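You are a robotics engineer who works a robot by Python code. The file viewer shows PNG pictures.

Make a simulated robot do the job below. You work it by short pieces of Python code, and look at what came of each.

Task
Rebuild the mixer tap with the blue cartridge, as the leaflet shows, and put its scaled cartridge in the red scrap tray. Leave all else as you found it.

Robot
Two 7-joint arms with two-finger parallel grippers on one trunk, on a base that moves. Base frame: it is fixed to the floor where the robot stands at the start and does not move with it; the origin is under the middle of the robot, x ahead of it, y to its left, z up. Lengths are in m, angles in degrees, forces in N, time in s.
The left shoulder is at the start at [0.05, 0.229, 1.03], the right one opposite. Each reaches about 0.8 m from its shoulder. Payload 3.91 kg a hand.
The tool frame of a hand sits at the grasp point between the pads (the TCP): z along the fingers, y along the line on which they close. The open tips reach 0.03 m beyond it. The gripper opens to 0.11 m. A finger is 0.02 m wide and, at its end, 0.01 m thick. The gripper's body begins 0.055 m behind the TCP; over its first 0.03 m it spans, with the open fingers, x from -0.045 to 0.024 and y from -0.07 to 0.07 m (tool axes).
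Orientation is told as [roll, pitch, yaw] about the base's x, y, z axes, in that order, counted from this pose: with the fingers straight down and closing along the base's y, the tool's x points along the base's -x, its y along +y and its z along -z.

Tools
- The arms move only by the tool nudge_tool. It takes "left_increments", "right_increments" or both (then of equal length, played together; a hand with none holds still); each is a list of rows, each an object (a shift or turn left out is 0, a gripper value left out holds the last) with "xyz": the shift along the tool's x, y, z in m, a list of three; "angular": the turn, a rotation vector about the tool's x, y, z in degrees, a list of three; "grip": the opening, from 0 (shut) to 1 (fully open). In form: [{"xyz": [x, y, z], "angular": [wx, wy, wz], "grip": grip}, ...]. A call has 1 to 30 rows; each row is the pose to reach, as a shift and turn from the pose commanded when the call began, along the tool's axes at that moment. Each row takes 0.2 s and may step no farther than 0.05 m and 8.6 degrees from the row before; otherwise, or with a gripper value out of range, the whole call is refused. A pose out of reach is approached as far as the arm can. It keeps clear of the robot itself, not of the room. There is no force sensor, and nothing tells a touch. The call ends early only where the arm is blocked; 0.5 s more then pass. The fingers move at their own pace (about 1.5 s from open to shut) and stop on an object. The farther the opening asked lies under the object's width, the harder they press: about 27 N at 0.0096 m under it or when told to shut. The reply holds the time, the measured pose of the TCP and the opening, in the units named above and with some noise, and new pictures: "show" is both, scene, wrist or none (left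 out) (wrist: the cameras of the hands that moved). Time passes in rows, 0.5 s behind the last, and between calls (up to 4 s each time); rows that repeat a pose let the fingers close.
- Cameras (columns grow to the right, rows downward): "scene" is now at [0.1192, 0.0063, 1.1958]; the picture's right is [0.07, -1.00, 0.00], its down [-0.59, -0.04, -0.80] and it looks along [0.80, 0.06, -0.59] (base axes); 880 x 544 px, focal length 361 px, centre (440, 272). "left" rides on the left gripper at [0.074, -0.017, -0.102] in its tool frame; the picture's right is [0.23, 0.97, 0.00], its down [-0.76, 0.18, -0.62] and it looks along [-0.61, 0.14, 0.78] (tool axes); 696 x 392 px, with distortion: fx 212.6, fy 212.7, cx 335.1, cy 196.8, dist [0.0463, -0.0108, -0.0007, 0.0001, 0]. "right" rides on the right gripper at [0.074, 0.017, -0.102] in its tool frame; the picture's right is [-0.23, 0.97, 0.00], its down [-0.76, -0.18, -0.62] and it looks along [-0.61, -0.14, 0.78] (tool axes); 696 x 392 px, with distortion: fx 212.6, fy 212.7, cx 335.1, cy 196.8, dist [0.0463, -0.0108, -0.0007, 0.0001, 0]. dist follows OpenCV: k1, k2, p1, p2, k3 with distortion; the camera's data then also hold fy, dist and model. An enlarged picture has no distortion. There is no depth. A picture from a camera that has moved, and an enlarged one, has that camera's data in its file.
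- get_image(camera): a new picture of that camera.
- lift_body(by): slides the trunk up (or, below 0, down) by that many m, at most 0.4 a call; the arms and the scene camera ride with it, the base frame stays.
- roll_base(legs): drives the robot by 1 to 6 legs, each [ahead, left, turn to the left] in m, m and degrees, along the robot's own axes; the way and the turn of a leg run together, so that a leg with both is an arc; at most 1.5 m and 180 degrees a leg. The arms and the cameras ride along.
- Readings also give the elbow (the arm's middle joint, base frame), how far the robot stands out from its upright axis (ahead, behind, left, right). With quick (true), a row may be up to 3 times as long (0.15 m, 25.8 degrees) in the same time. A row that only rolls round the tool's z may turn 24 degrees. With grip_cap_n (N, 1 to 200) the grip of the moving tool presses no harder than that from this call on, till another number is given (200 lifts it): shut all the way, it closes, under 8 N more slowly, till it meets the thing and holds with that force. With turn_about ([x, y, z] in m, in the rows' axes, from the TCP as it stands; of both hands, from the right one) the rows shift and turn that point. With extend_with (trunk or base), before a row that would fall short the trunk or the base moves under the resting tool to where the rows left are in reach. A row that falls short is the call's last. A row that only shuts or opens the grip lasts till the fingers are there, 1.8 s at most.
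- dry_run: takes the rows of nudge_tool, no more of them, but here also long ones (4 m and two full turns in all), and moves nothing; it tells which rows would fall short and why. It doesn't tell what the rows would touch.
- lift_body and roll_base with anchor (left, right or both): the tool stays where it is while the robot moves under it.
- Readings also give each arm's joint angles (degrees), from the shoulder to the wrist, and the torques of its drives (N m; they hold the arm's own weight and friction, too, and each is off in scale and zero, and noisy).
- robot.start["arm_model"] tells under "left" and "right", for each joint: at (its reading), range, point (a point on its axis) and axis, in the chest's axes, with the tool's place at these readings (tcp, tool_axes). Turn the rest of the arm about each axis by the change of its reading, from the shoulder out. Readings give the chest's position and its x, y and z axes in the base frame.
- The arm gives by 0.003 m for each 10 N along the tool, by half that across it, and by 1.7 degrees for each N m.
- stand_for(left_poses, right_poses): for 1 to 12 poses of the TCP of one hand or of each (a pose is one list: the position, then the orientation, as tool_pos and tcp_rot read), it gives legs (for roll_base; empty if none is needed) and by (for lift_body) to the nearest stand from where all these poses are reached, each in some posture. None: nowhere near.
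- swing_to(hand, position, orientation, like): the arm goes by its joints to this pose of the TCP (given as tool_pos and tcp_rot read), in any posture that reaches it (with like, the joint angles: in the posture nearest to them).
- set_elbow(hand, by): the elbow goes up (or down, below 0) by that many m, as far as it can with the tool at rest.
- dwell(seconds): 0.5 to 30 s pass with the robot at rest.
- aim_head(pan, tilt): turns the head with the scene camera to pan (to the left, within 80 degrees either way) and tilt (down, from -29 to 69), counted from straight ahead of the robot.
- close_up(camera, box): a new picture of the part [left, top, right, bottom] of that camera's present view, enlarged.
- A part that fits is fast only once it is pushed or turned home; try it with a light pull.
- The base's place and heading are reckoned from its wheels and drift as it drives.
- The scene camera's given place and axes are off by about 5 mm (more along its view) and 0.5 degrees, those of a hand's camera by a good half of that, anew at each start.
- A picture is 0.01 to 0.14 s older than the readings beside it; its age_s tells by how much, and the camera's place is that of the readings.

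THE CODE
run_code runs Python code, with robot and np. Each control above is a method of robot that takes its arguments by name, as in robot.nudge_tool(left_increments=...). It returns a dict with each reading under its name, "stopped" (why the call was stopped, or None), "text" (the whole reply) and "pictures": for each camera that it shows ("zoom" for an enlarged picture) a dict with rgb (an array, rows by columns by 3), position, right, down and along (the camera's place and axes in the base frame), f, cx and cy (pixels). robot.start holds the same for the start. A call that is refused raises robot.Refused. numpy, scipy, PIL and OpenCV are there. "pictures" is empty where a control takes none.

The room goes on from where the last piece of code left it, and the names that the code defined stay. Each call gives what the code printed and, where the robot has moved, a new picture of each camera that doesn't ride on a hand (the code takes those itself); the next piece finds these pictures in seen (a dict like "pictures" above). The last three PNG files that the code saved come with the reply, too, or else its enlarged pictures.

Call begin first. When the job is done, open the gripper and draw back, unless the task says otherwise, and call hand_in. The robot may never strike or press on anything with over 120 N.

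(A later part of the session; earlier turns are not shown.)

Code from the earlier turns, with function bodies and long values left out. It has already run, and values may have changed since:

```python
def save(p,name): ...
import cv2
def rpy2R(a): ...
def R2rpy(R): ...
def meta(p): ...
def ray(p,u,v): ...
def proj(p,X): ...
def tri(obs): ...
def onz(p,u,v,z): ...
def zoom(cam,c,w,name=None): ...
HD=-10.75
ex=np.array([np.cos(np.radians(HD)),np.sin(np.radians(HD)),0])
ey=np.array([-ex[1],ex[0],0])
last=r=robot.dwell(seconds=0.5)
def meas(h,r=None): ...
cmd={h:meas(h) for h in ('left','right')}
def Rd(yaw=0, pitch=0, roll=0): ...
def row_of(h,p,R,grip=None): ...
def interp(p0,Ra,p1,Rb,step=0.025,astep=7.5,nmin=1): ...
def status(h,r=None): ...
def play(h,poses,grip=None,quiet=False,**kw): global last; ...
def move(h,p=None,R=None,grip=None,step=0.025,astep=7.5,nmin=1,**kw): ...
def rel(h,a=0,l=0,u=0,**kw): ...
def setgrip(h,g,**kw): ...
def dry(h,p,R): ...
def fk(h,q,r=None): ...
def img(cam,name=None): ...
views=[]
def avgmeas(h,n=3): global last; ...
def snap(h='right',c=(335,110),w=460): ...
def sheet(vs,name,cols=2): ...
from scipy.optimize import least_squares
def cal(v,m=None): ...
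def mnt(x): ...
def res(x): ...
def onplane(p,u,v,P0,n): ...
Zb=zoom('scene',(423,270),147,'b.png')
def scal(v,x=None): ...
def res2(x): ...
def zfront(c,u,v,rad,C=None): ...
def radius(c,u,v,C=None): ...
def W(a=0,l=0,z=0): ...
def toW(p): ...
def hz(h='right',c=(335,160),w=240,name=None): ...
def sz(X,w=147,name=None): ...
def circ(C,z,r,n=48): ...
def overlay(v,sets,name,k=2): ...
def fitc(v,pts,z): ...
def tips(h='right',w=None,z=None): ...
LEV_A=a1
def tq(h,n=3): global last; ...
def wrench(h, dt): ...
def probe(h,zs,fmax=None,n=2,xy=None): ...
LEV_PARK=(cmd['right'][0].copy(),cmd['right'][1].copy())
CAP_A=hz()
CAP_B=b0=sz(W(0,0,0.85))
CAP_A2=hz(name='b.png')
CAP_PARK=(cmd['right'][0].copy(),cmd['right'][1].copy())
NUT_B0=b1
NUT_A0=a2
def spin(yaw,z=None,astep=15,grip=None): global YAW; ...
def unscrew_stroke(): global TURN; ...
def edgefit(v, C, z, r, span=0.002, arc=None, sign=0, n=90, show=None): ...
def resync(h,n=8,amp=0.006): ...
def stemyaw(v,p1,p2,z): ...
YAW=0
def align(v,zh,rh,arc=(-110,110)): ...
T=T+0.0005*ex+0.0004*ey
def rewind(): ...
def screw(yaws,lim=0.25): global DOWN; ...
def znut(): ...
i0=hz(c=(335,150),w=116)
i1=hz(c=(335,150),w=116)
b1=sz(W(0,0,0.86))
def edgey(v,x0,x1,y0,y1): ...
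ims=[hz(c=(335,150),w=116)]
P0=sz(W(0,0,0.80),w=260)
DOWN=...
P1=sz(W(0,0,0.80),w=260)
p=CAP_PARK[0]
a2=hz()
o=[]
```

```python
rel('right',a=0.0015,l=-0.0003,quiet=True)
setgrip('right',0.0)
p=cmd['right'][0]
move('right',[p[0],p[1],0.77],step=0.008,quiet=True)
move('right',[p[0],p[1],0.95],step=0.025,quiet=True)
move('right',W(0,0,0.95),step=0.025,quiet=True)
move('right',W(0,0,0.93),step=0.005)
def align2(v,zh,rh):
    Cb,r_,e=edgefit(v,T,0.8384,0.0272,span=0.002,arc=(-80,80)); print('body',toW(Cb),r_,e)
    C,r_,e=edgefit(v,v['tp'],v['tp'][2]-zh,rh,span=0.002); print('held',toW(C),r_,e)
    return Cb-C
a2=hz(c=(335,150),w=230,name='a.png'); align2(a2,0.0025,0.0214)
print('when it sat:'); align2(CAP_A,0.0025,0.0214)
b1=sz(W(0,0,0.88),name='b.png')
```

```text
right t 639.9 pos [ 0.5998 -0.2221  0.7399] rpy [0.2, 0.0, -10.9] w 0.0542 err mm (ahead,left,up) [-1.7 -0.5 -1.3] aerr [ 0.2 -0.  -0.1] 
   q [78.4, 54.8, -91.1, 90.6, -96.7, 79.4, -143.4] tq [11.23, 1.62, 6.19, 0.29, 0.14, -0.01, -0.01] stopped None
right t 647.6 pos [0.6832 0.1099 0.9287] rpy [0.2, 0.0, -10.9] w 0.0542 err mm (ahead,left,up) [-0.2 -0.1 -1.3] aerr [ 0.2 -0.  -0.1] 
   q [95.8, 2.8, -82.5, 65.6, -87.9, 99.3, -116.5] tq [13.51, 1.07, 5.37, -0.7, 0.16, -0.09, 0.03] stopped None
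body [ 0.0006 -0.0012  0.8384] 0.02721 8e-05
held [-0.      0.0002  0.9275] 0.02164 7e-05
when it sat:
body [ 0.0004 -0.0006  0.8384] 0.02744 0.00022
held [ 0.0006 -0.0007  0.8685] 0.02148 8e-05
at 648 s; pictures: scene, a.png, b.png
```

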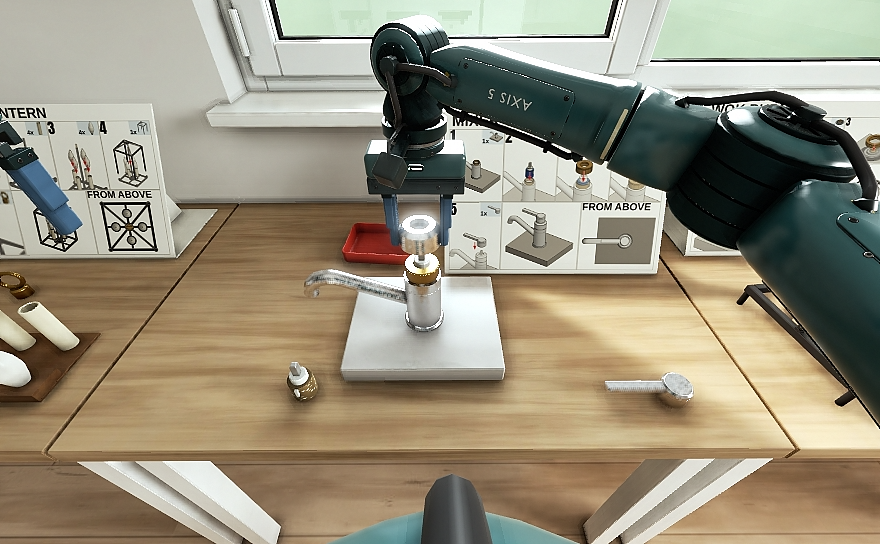

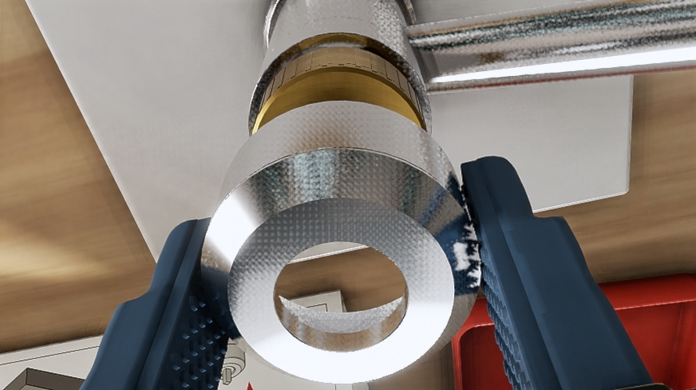

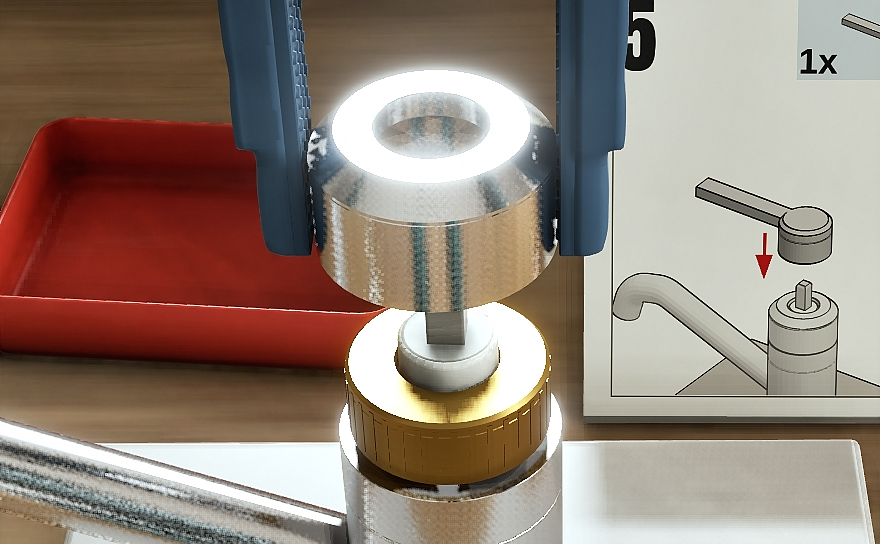

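```python
T=T+0.0006*ex-0.0012*ey
move('right',W(0,0,0.897),step=0.004,quiet=True)
a2=hz(c=(335,150),w=230); d=align2(a2,0.0025,0.0214); d[2]=0
if np.linalg.norm(d)<0.002: T=T+0.8*d
move('right',W(0,0,0.896),quiet=True)
F=probe('right',[0.894,0.892,0.890,0.887,0.883,0.879,0.876,0.874,0.8725,0.871,0.8695,0.868],fmax=5)
a3=hz(); b1=sz(W(0,0,0.85)); sheet([CAP_A,a3],'a.png'); sheet([CAP_B,b1],'b.png')
```

```text
body [ 0.0001 -0.0002  0.8384] 0.0272 7e-05
held [-0.      0.0002  0.8945] 0.02163 8e-05
z 0.894 meas 0.8939 F [-0.23  0.01 -0.09  0.03] w 0.0542
z 0.892 meas 0.8909 F [-0.17  0.27  0.2   0.03] w 0.0542
z 0.89 meas 0.8899 F [ 1.73  1.94  1.5  -0.01] w 0.0542
z 0.887 meas 0.886 F [ 2.4   2.68  1.02 -0.01] w 0.0542
z 0.883 meas 0.8826 F [5.09 4.15 0.9  0.02] w 0.0542
z 0.879 meas 0.8785 F [ 5.36  3.97  0.91 -0.01] w 0.0542
z 0.876 meas 0.8777 F [ 6.16  6.09  2.22 -0.01] w 0.0542
z 0.874 meas 0.8738 F [ 5.77  3.86  1.56 -0.01] w 0.0542
z 0.8725 meas 0.8729 F [ 5.59  3.79  1.06 -0.01] w 0.0542
z 0.871 meas 0.871 F [ 2.44  3.1   0.82 -0.01] w 0.0542
z 0.8695 meas 0.8692 F [ 6.48  5.57  1.58 -0.06] w 0.0542
z 0.868 meas 0.8692 F [ 5.92  3.74  4.22 -0.01] w 0.0542
at 670 s; pictures: scene, a.png, b.png
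```

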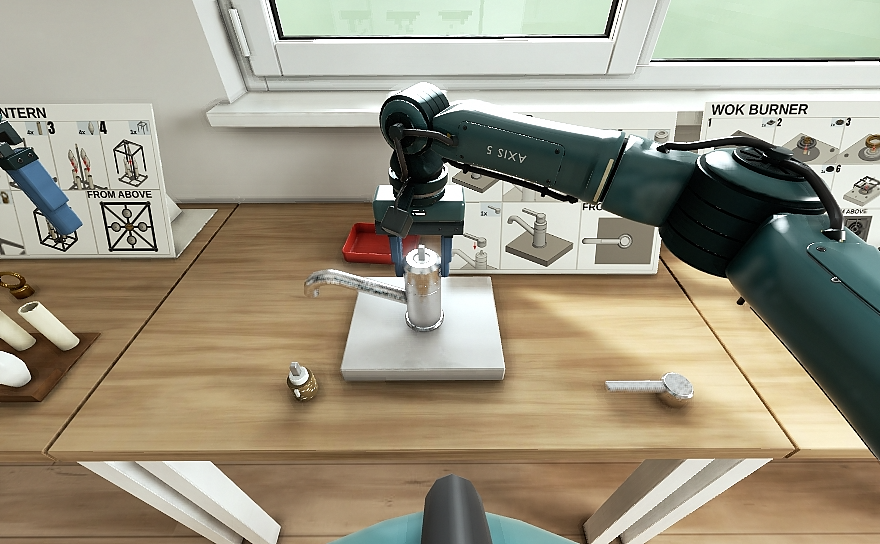

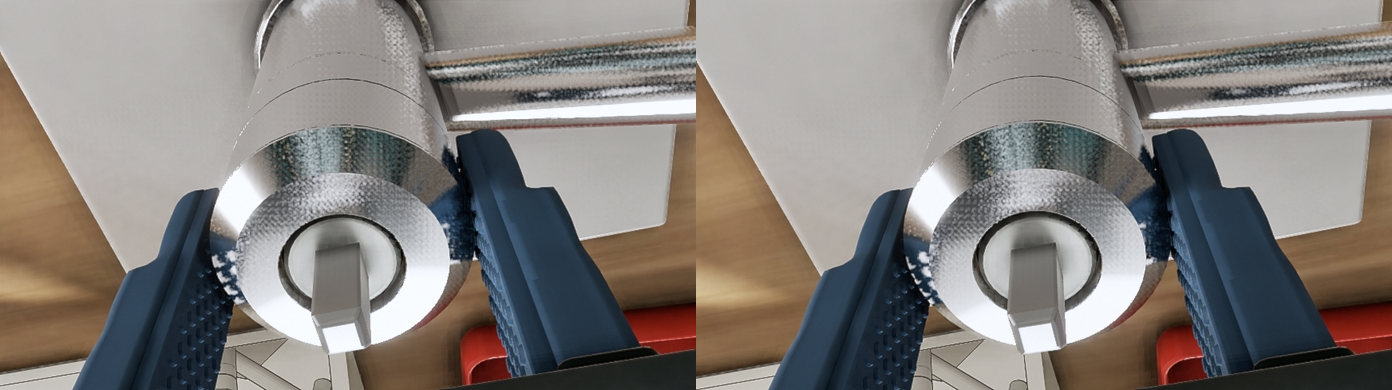

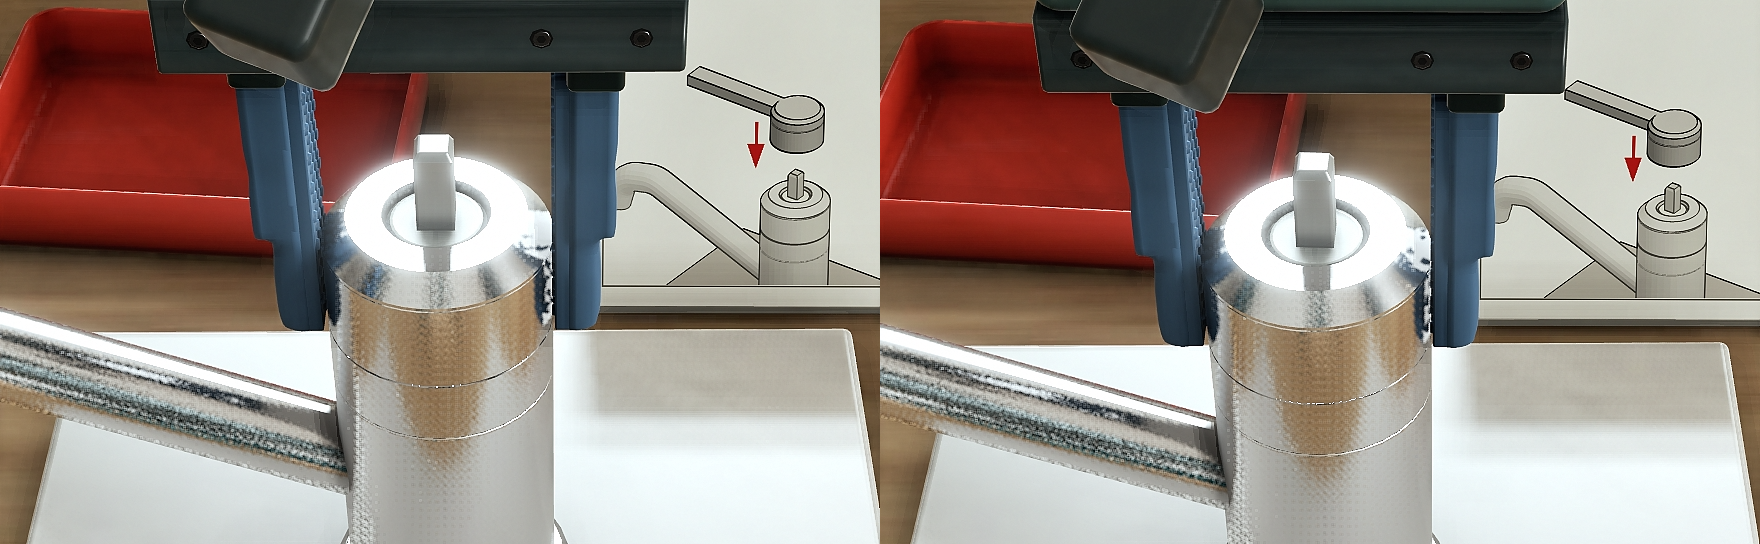

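```python
T=T+0.0007*ex+0.0005*ey
move('right',W(0,0,0.8665),quiet=True); status('right')
move('right',W(0,0,0.870),quiet=True)
setgrip('right',0.55,quiet=True); setgrip('right',0.7,quiet=True)
move('right',W(0,0,0.903),step=0.008,quiet=True)
v0=hz(c=(335,165),w=116)
spin(-90,astep=8)
v1=hz(c=(335,165),w=116)
sheet([v0,v1],'a.png'); save(v0,'b.png'); save(v1,'c.png')
```

```text
right t 670.3 pos [0.6858 0.1096 0.8692] rpy [0.3, 0.0, -10.9] w 0.0542 err mm (ahead,left,up) [1.1 1.1 2.7] aerr [ 0.3 -0.1 -0.1] 
   q [90.4, 3.8, -85.7, 67.5, -91.1, 93.9, -116.2] tq [9.72, 0.53, 2.76, -0.8, 0.23, 0.62, -0.15] stopped None
at 676 s; pictures: scene, a.png, b.png, c.png
```

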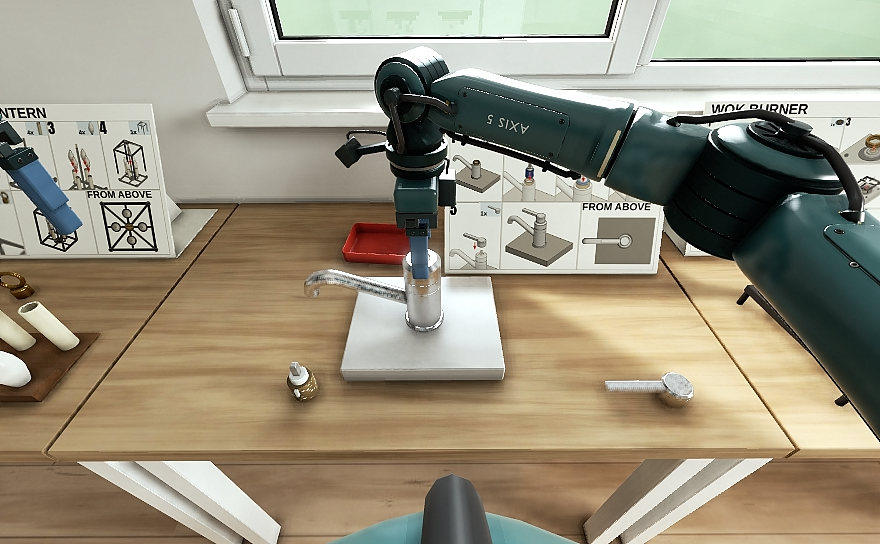

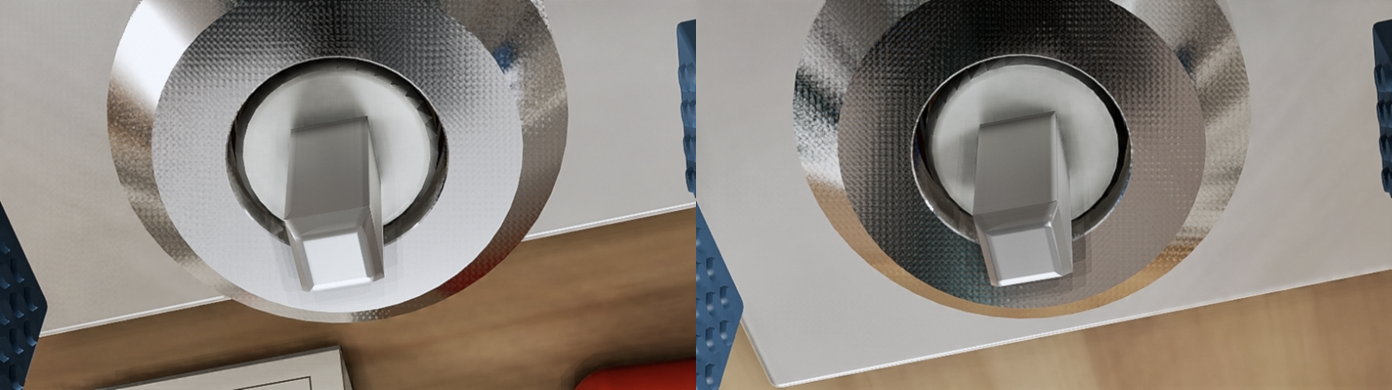

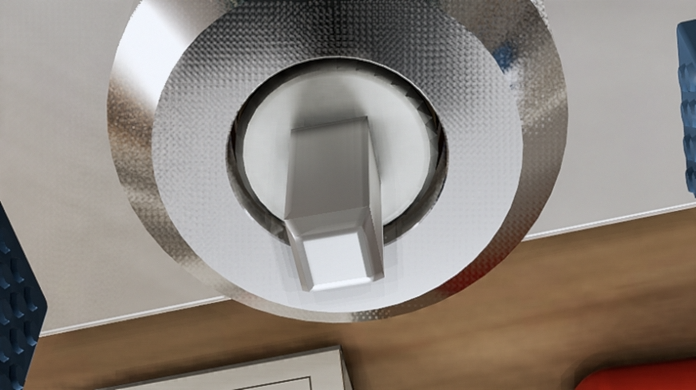

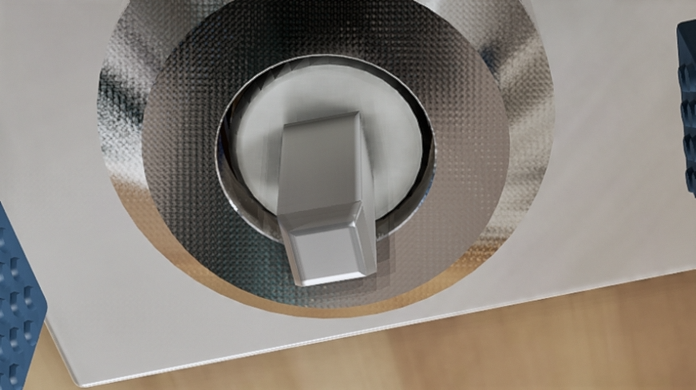

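```python
stemyaw(v0,(291,129),(368,116),0.8668); stemyaw(v1,(283,124),(360,111),0.8668)
for v in (v0,v1):
    C,r_,e=edgefit(v,T,0.8683,0.0214,span=0.002); print('cap',toW(C),r_,e)
move('right',W(0,0,0.955),step=0.015,quiet=True)
p=LEV_PARK[0]
move('right',[p[0],p[1],0.955],step=0.03,quiet=True)
move('right',[p[0],p[1],0.785],step=0.025,quiet=True)
move('right',[p[0],p[1],0.7425],step=0.008)
a2=hz(); sheet([LEV_A,a2],'a.png')
o=[]
for v in (LEV_A,a2):
    C,r_,e=edgefit(v,v['tp'],v['tp'][2]-0.0025,0.018,span=0.0015,arc=(-180,180)); print('top',toW(C)-toW(v['tp']),r_,e); o.append(C-v['tp'])
```

```text
len 0.0091 yaw -2.6 centre [ 0.0009 -0.      0.8668]
len 0.0091 yaw -92.7 centre [-0.0008 -0.      0.8668]
cap [0.0007 0.     0.8683] 0.02171 3e-05
cap [-0.0012 -0.      0.8683] 0.02152 8e-05
right t 683.7 pos [ 0.4992 -0.2234  0.7422] rpy [0.1, 0.0, -100.8] w 0.0771 err mm (ahead,left,up) [ 1.2 -0.8 -0.3] aerr [-0.  -0.1 -0. ] 
   q [70.0, 71.0, -87.1, 113.1, -102.5, 77.9, -46.6] tq [7.03, 3.47, 5.42, 0.68, -0.04, -0.15, 0.08] stopped None
top [ 0.0004  0.0004 -0.0025] 0.01756 0.00017
top [-0.001   0.0006 -0.0025] 0.01765 0.00019
at 684 s; pictures: scene, a.png
```

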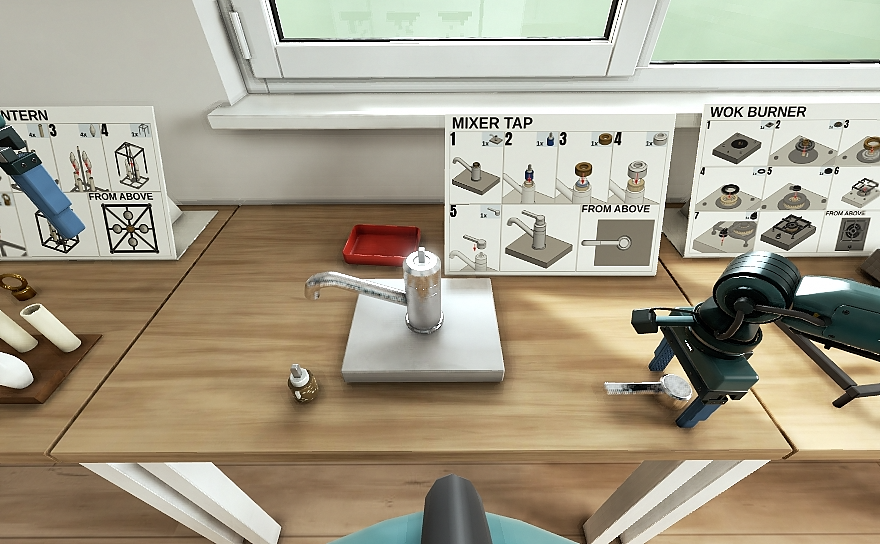

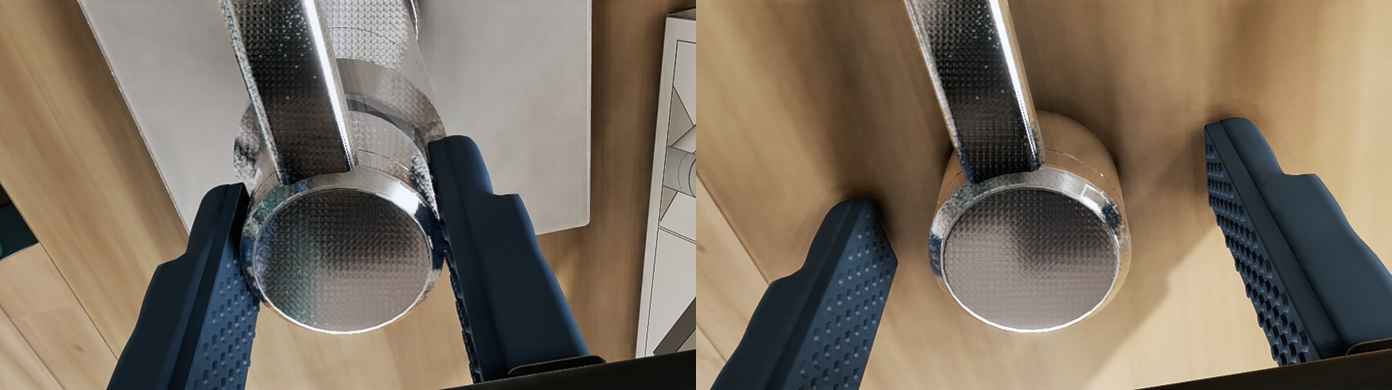

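```python
rel('right',a=-0.0012,l=0.0002,quiet=True)
setgrip('right',0.0)
p=cmd['right'][0]
move('right',[p[0],p[1],0.77],step=0.008,quiet=True)
move('right',[p[0],p[1],0.965],step=0.025,quiet=True)
move('right',W(0,0,0.965),step=0.025,quiet=True)
spin(-92.3,astep=3)
move('right',W(0,0,0.932),step=0.005)
a2=hz(); sheet([LEV_A,a2],'a.png')
def levchk(v):
    C,r_,e=edgefit(v,v['tp'],v['tp'][2]-0.0025,0.018,span=0.0015); print('hub',toW(C),r_,e)
    Cb,r_,e=edgefit(v,T,0.8612,0.0273,span=0.002,arc=(30,100)); print('cap (part arc)',toW(Cb),r_,e)
levchk(LEV_A); levchk(a2)
b1=sz(W(0,0,0.89),name='b.png')
```

```text
right t 685.6 pos [ 0.4977 -0.2222  0.7416] rpy [0.1, -0.1, -101.0] w 0.0415 err mm (ahead,left,up) [ 0.7 -0.1 -0.9] aerr [-0.1 -0.1 -0.2] 
   q [69.9, 71.2, -87.2, 113.4, -102.7, 77.7, -46.5] tq [7.64, 3.55, 5.8, 0.75, 0.03, -0.07, 0.03] stopped None
right t 694.8 pos [0.6846 0.1088 0.9303] rpy [0.1, 0.0, -102.9] w 0.0415 err mm (ahead,left,up) [ 0.   0.1 -1.7] aerr [-0.  -0.1  0.1] 
   q [98.2, 3.1, -86.7, 65.4, -84.2, 96.9, -24.9] tq [14.36, 1.68, 5.84, -0.6, 0.13, -0.16, 0.07] stopped None
hub [-0.001   0.0004  0.9055] 0.01756 0.00017
cap (part arc) [-0.0045  0.003   0.8612] 0.02336 0.00097
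hub [0.0004 0.0005 0.9295] 0.01757 0.00016
cap (part arc) [ 0.002  -0.0024  0.8612] 0.0317 0.00054
at 695 s; pictures: scene, a.png, b.png
```

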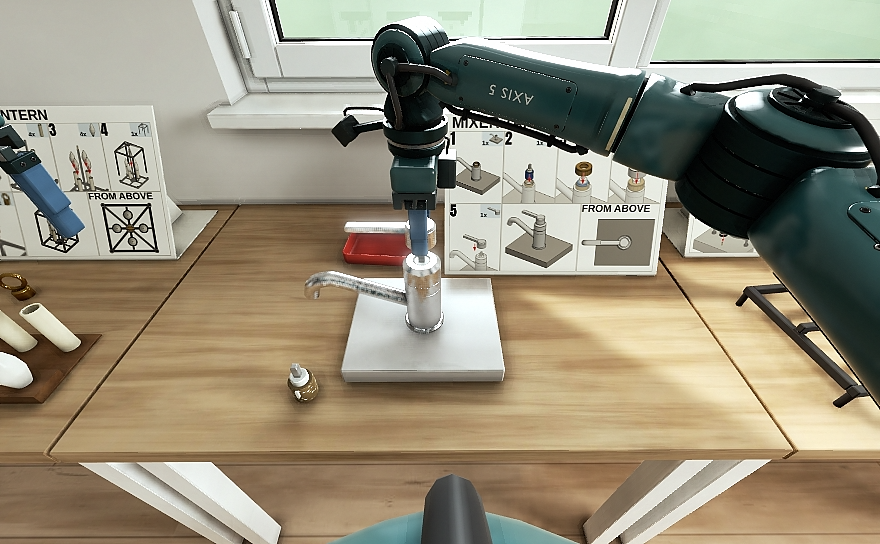

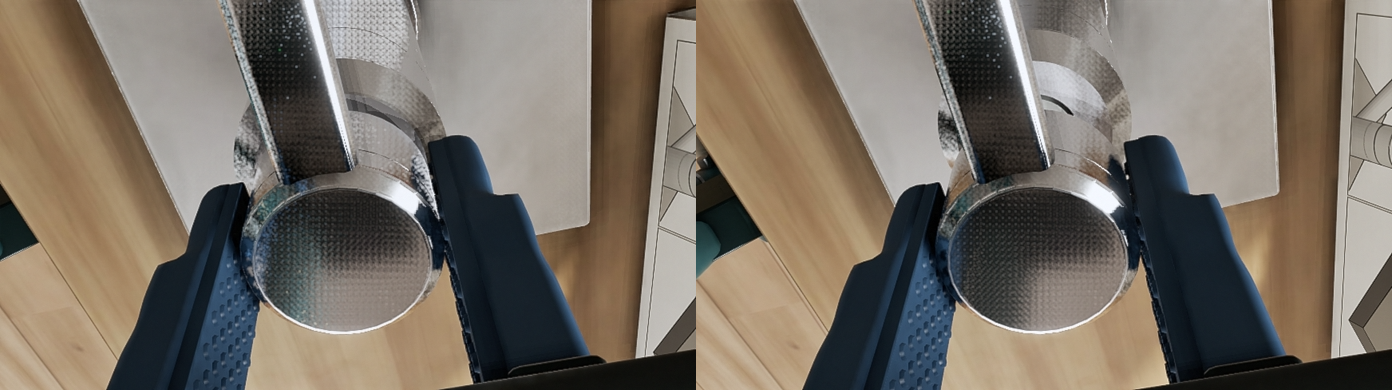

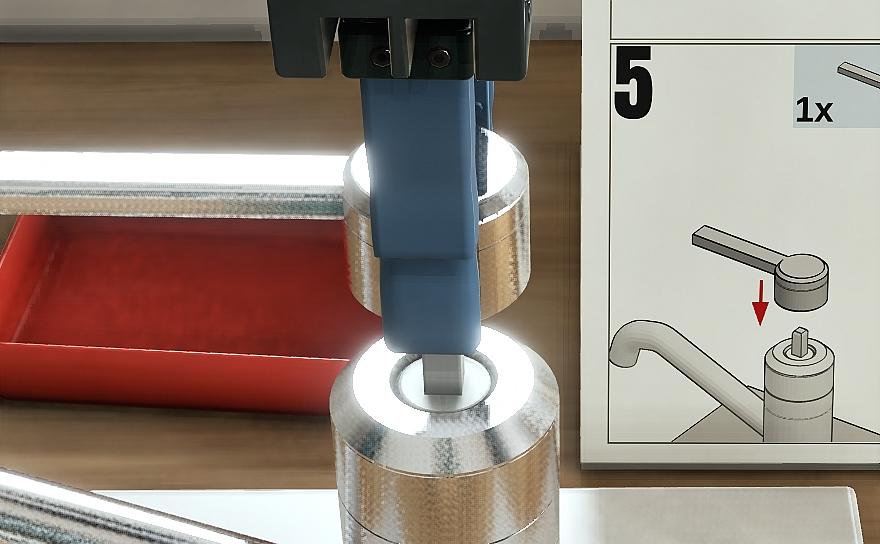

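```python
def edgepts(v,C,z,r,arcs,span=0.0015):
    g=cv2.GaussianBlur(np.asarray(v['rgb']).astype(np.float32),(0,0),1.0); Q=[]; rs=np.linspace(r-span,r+span,41)
    cam=v['position'][:2]-C[:2]; a0=np.arctan2(cam[1],cam[0])
    for arc in arcs:
        for t in a0+np.radians(np.arange(*arc,2)):
            P=np.stack([C[0]+rs*np.cos(t),C[1]+rs*np.sin(t),np.full(41,z)],1); uv=proj(v,P).astype(np.float32)
            s=cv2.remap(g,uv[None,:,0],uv[None,:,1],cv2.INTER_LINEAR)[0]; Q.append(P[np.argmax(np.abs(np.gradient(s,axis=0)).sum(1))])
    Q=np.array(Q)
    s=least_squares(lambda x:np.linalg.norm(Q[:,:2]-x[:2],axis=1)-x[2],[C[0],C[1],r],loss='cauchy',f_scale=0.0002,x_scale=0.001)
    return np.array([s.x[0],s.x[1],z]),s.x[2],Q
move('right',W(0,0,0.926),step=0.003,quiet=True)
v=hz(c=(335,135),w=140)
C,r_,Q=edgepts(v,T,0.8615,0.0273,[(-95,0),(70,100)]); print(toW(C),r_)
C2,r2,Q2=edgepts(v,T,0.8683,0.0214,[(-60,0)]); print(toW(C2),r2)
overlay(v,[Q,circ(T,0.8615,0.0273),circ(T,0.8683,0.0214),Q2],'a.png')
```

```text
[-0.0002  0.0004  0.8615] 0.026297764460545967
[-0.0015 -0.0001  0.8683] 0.021679465881219565
at 696 s; pictures: scene, a.png
```

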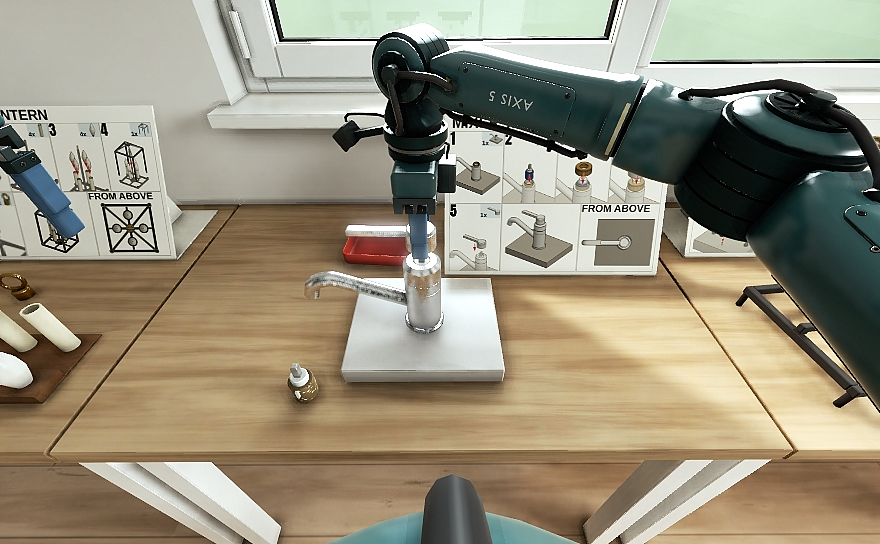

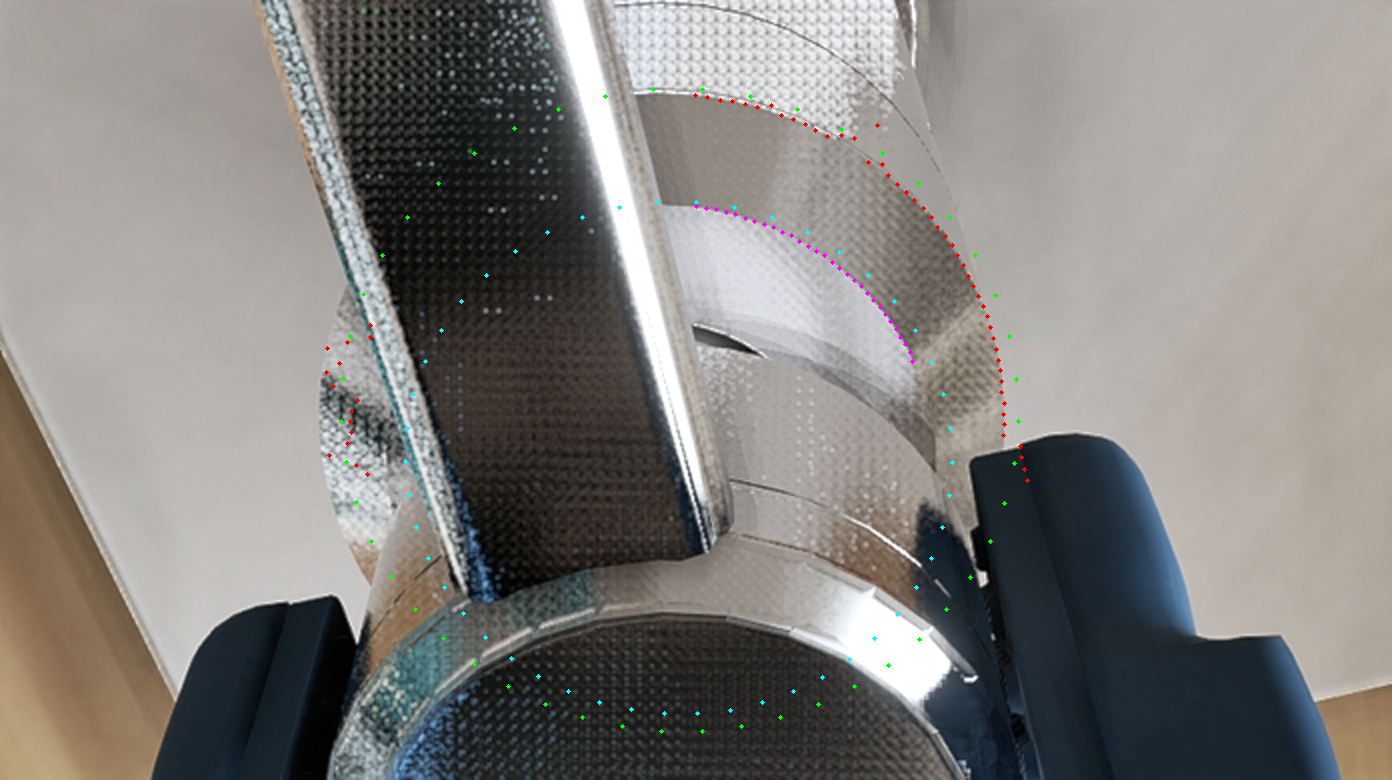

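```python
T=T-0.0014*ex-0.0002*ey
move('right',W(0,0,0.925),quiet=True)
v=hz(c=(335,135),w=140); C2,r2,Q2=edgepts(v,T,0.8683,0.0214,[(-60,0)]); print(toW(C2),r2)
F=probe('right',[0.923,0.9215,0.920,0.918,0.915,0.912,0.909,0.906,0.904,0.9025,0.901,0.8995],fmax=5)
a3=hz(); b1=sz(W(0,0,0.87),name='b.png'); sheet([LEV_A,a3],'a.png')
```

```text
[0.0007 0.     0.8683] 0.021454078611497743
z 0.923 meas 0.9227 F [0.1  0.66 0.25 0.02] w 0.0415
z 0.9215 meas 0.9202 F [ 0.12 -0.13 -0.03  0.  ] w 0.0415
z 0.92 meas 0.9193 F [ 0.08  0.47 -0.04 -0.01] w 0.0415
z 0.918 meas 0.9179 F [ 0.46  0.56 -0.48  0.01] w 0.0415
z 0.915 meas 0.9141 F [ 0.1   0.59  0.15 -0.02] w 0.0415
z 0.912 meas 0.9105 F [0.62 0.14 0.17 0.04] w 0.0415
z 0.909 meas 0.9077 F [ 0.29  0.58 -0.04 -0.01] w 0.0415
z 0.906 meas 0.9048 F [ 0.74  0.32  0.67 -0.  ] w 0.0415
z 0.904 meas 0.9028 F [ 0.27  0.27 -0.14  0.  ] w 0.0415
z 0.9025 meas 0.9025 F [1.06 1.79 2.89 0.02] w 0.0415
z 0.901 meas 0.9025 F [ 0.68  0.59  4.77 -0.  ] w 0.0415
z 0.8995 meas 0.9025 F [ 1.21  0.62  8.46 -0.  ] w 0.0415
at 717 s; pictures: scene, b.png, a.png
```

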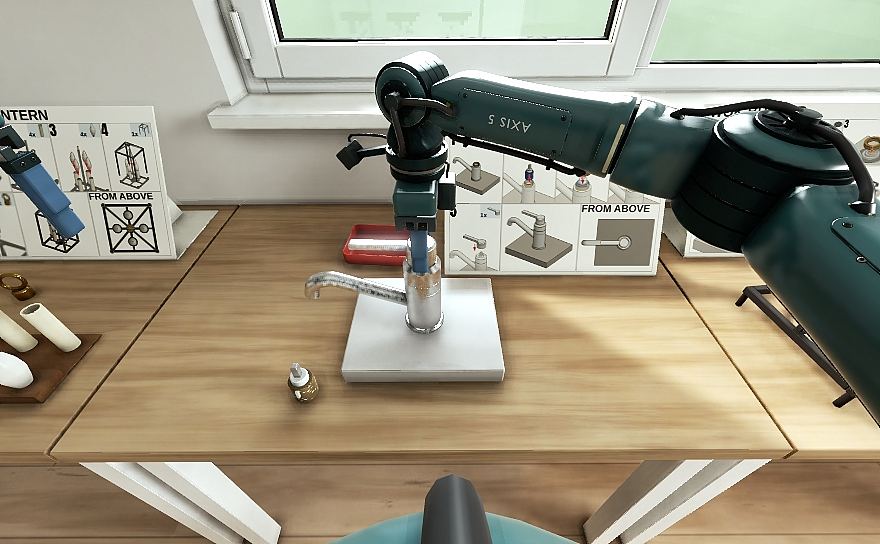

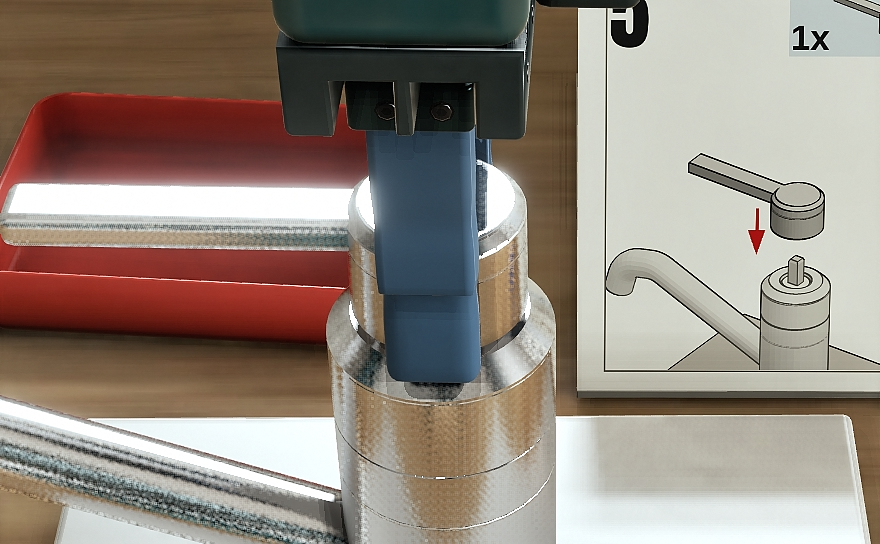

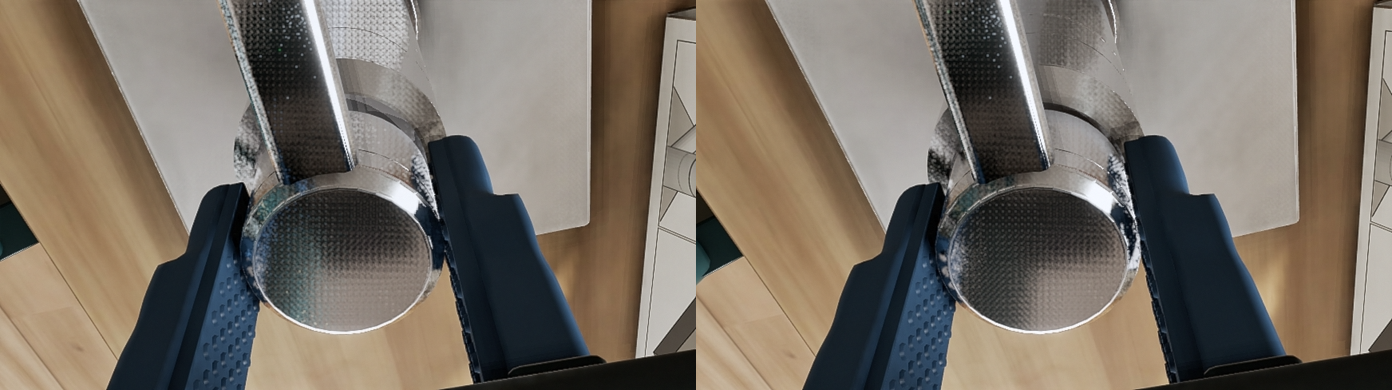

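```python
move('right',W(0,0,0.9022),quiet=True)
for yaw in (-91.5,-90.7,-90.0):
    spin(yaw,astep=1); t=last['right_joint torques'][-1]; print(yaw,last['right_tcp_rot'],t)
    if abs(t)>0.17: spin(yaw-0.8,astep=1); break
move('right',W(0,0,0.903),quiet=True)
setgrip('right',0.43,quiet=True); setgrip('right',0.7,quiet=True)
move('right',W(0,0,0.99),step=0.012,quiet=True)
spin(0,astep=8)
v=hz(c=(335,110),w=460); sheet([views[0],v],'a.png')
move('right',W(-0.12,-0.28,1.0),step=0.03)
z_=zoom('scene',(423,270),147); sheet([Zb,z_],'b.png')
```

```text
-91.5 [0.1, 0.0, -102.9] -0.27
right t 726.8 pos [ 0.5115 -0.1448  1.001 ] rpy [0.3, -0.2, -10.8] w 0.0767 err mm (ahead,left,up) [-1.3 -1.1  1. ] aerr [ 0.3 -0.3 -0. ] 
   q [108.3, 58.5, -83.1, 113.0, -71.7, 106.3, -122.1] tq [9.08, -2.04, 5.61, -2.16, 0.12, 0.03, -0.04] stopped None
at 727 s; pictures: scene, a.png, b.png
```

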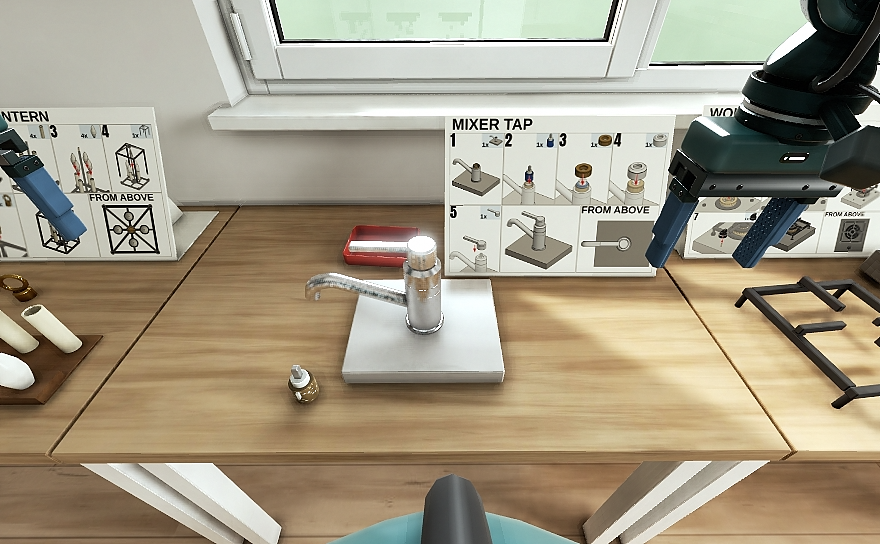

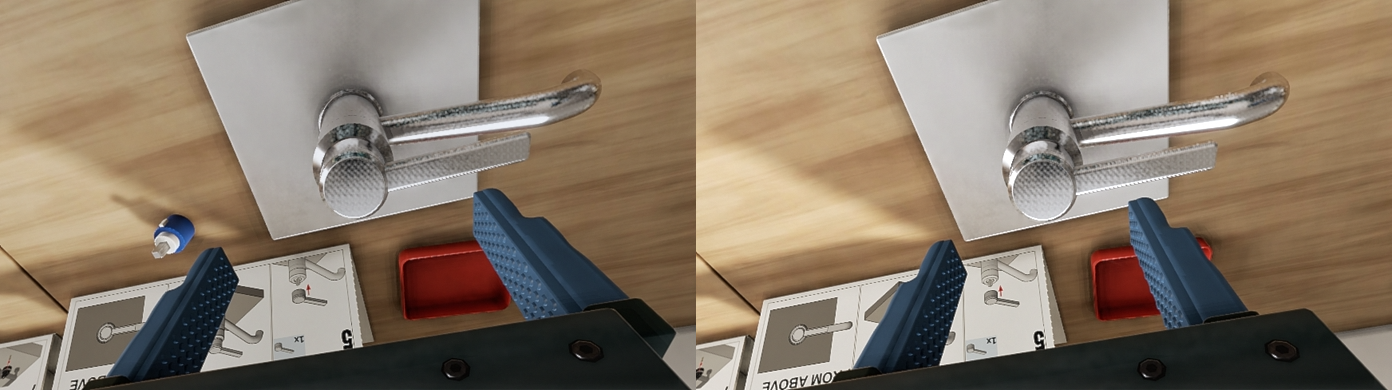

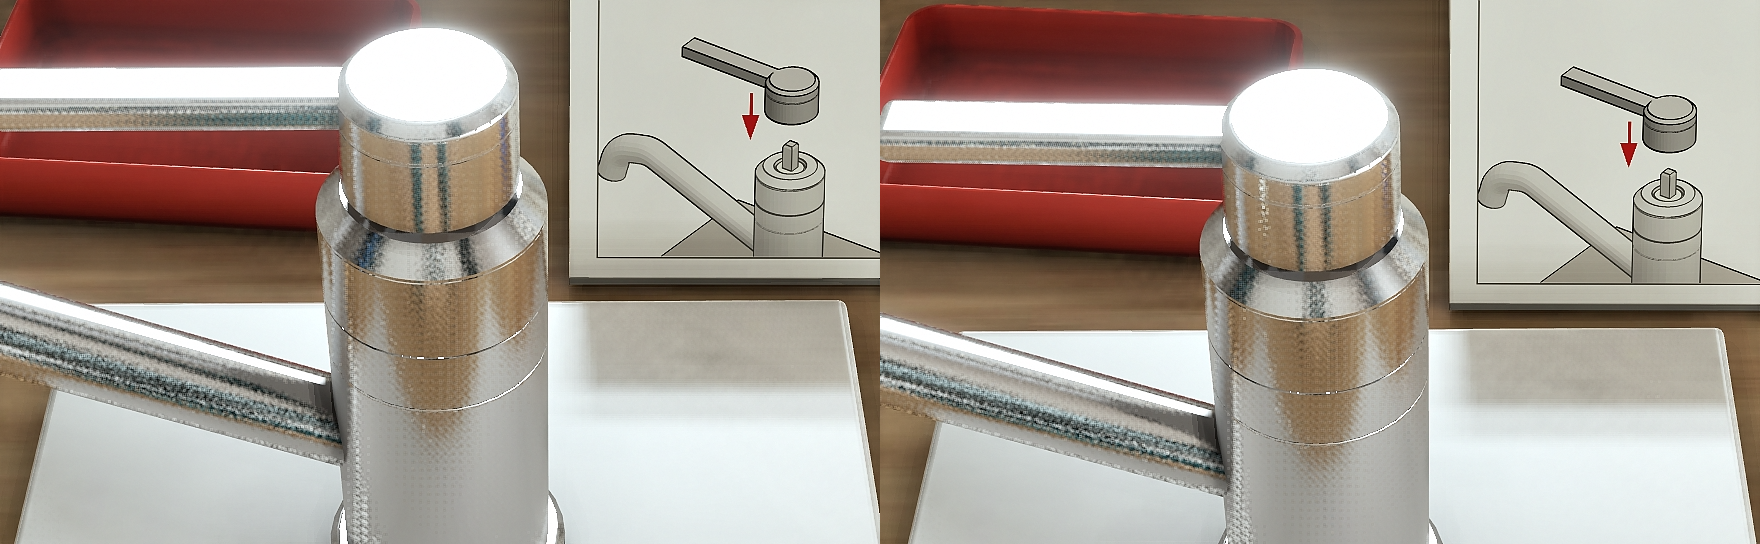

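```python
cb=scal(Zb); cn=scal(z_)
for nm,uv0,uv1,rad in [('lever line',(429,166),(431,205),.021),('lever bottom',(432,234),(434,271),.021),('cap top',(432,243),(434,281),.0214),('cap shoulder',(434,283),(436,321),.0273),('cap bottom',(437,358),(438,394),.0273),('line',(440,410),(440,445),.0273)]: print(nm,zfront(cb,*uv0,rad)[2],zfront(cn,*uv1,rad)[2])
move('right',W(0,0,0.99),step=0.03,quiet=True)
spin(-92.3,astep=8)
move('right',W(0,0,0.92),step=0.012,quiet=True)
move('right',W(0,0,0.9035),step=0.005,quiet=True)
v=hz(); C,r_,e=edgefit(v,v['tp'],0.9005,0.018,span=0.0015); print('hub',toW(C),r_,e)
d=C-W(0.0002,0.0004,0.9005); d[2]=0
if np.linalg.norm(d)<0.003: T=T+d
move('right',W(0,0,0.9035),quiet=True)
setgrip('right',0.0)
F=probe('right',[0.9045,0.9055],fmax=3)
a3=hz(name='a.png')
```

```text
lever line 0.8904 0.8909
lever bottom 0.8708 0.8713
cap top 0.8685 0.8686
cap shoulder 0.8616 0.8616
cap bottom 0.8382 0.8381
line 0.821 0.8207
hub [-0.0003  0.0008  0.9005] 0.01761 0.00016
right t 736.7 pos [0.6841 0.1072 0.9037] rpy [0.1, 0.1, -103.0] w 0.0415 err mm (ahead,left,up) [ 1.7 -1.7  0.2] aerr [ 0.1 -0.1  0. ] 
   q [101.1, 3.6, -97.1, 67.4, -77.3, 88.4, -24.8] tq [13.87, 1.16, 5.7, -1.85, 0.01, -0.06, 0.04] stopped None
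z 0.9045 meas 0.9016 F [-2.11 -0.67 -4.79  0.03] w 0.0415
at 740 s; pictures: scene, a.png
```

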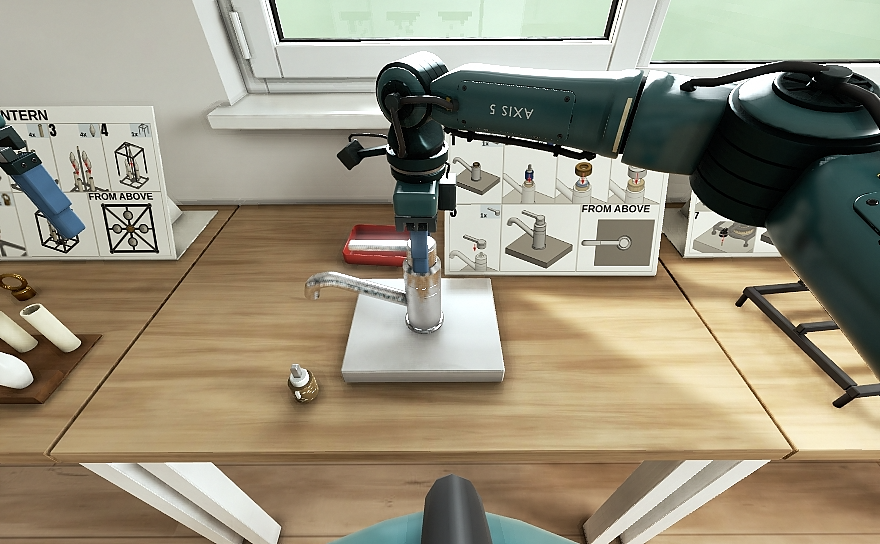

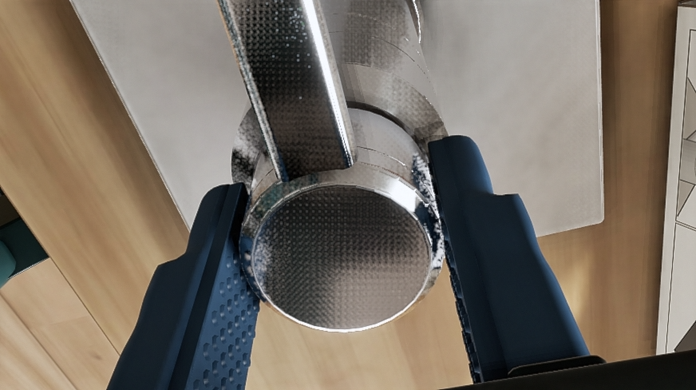

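```python
move('right',W(0,0,0.9033),quiet=True)
i0=hz(c=(335,135),w=116)
F=probe('right',[0.902,0.9005,0.899,0.8975,0.896,0.8945],fmax=17)
move('right',W(0,0,0.9030),step=0.003,quiet=True)
i1=hz(c=(335,135),w=116)
F=probe('right',[0.9038,0.9045],fmax=2.5)
move('right',W(0,0,0.9030),quiet=True)
sheet([i0,i1],'a.png')
setgrip('right',0.43,quiet=True); setgrip('right',0.8,quiet=True)
move('right',W(0,0,0.99),step=0.012,quiet=True)
spin(0,astep=8)
move('right',W(-0.14,-0.28,1.0),step=0.03)
z_=zoom('scene',(423,270),147); sheet([Zb,z_],'b.png')
Zt=scal(zoom('scene',(382,245),147,'c.png'))
```

```text
z 0.902 meas 0.9016 F [1.34 0.   5.   0.01] w 0.0415
z 0.9005 meas 0.9016 F [ 1.32 -0.14  8.14 -0.01] w 0.0415
z 0.899 meas 0.9016 F [ 4.87  0.2  10.    0.02] w 0.0415
z 0.8975 meas 0.9016 F [ 4.57 -0.12 13.35  0.07] w 0.0415
z 0.896 meas 0.9016 F [ 4.53 -2.57 15.32  0.13] w 0.0415
z 0.8945 meas 0.9015 F [ 4.17 -0.78 18.36  0.05] w 0.0415
z 0.9038 meas 0.9015 F [-0.22 -0.19 -1.99  0.05] w 0.0415
z 0.9045 meas 0.9015 F [ 0.2  -0.16 -1.26  0.05] w 0.0415
right t 765.3 pos [ 0.4928 -0.1384  0.9995] rpy [0.0, -0.2, -10.6] w 0.0875 err mm (ahead,left,up) [-0.4  1.3 -0.5] aerr [-0.  -0.2  0.1] 
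   q [107.8, 60.3, -81.2, 117.4, -70.6, 106.9, -119.3] tq [8.9, -1.96, 5.0, -2.76, 0.2, 0.13, 0.05] stopped None
at 765 s; pictures: scene, a.png, b.png, c.png
```

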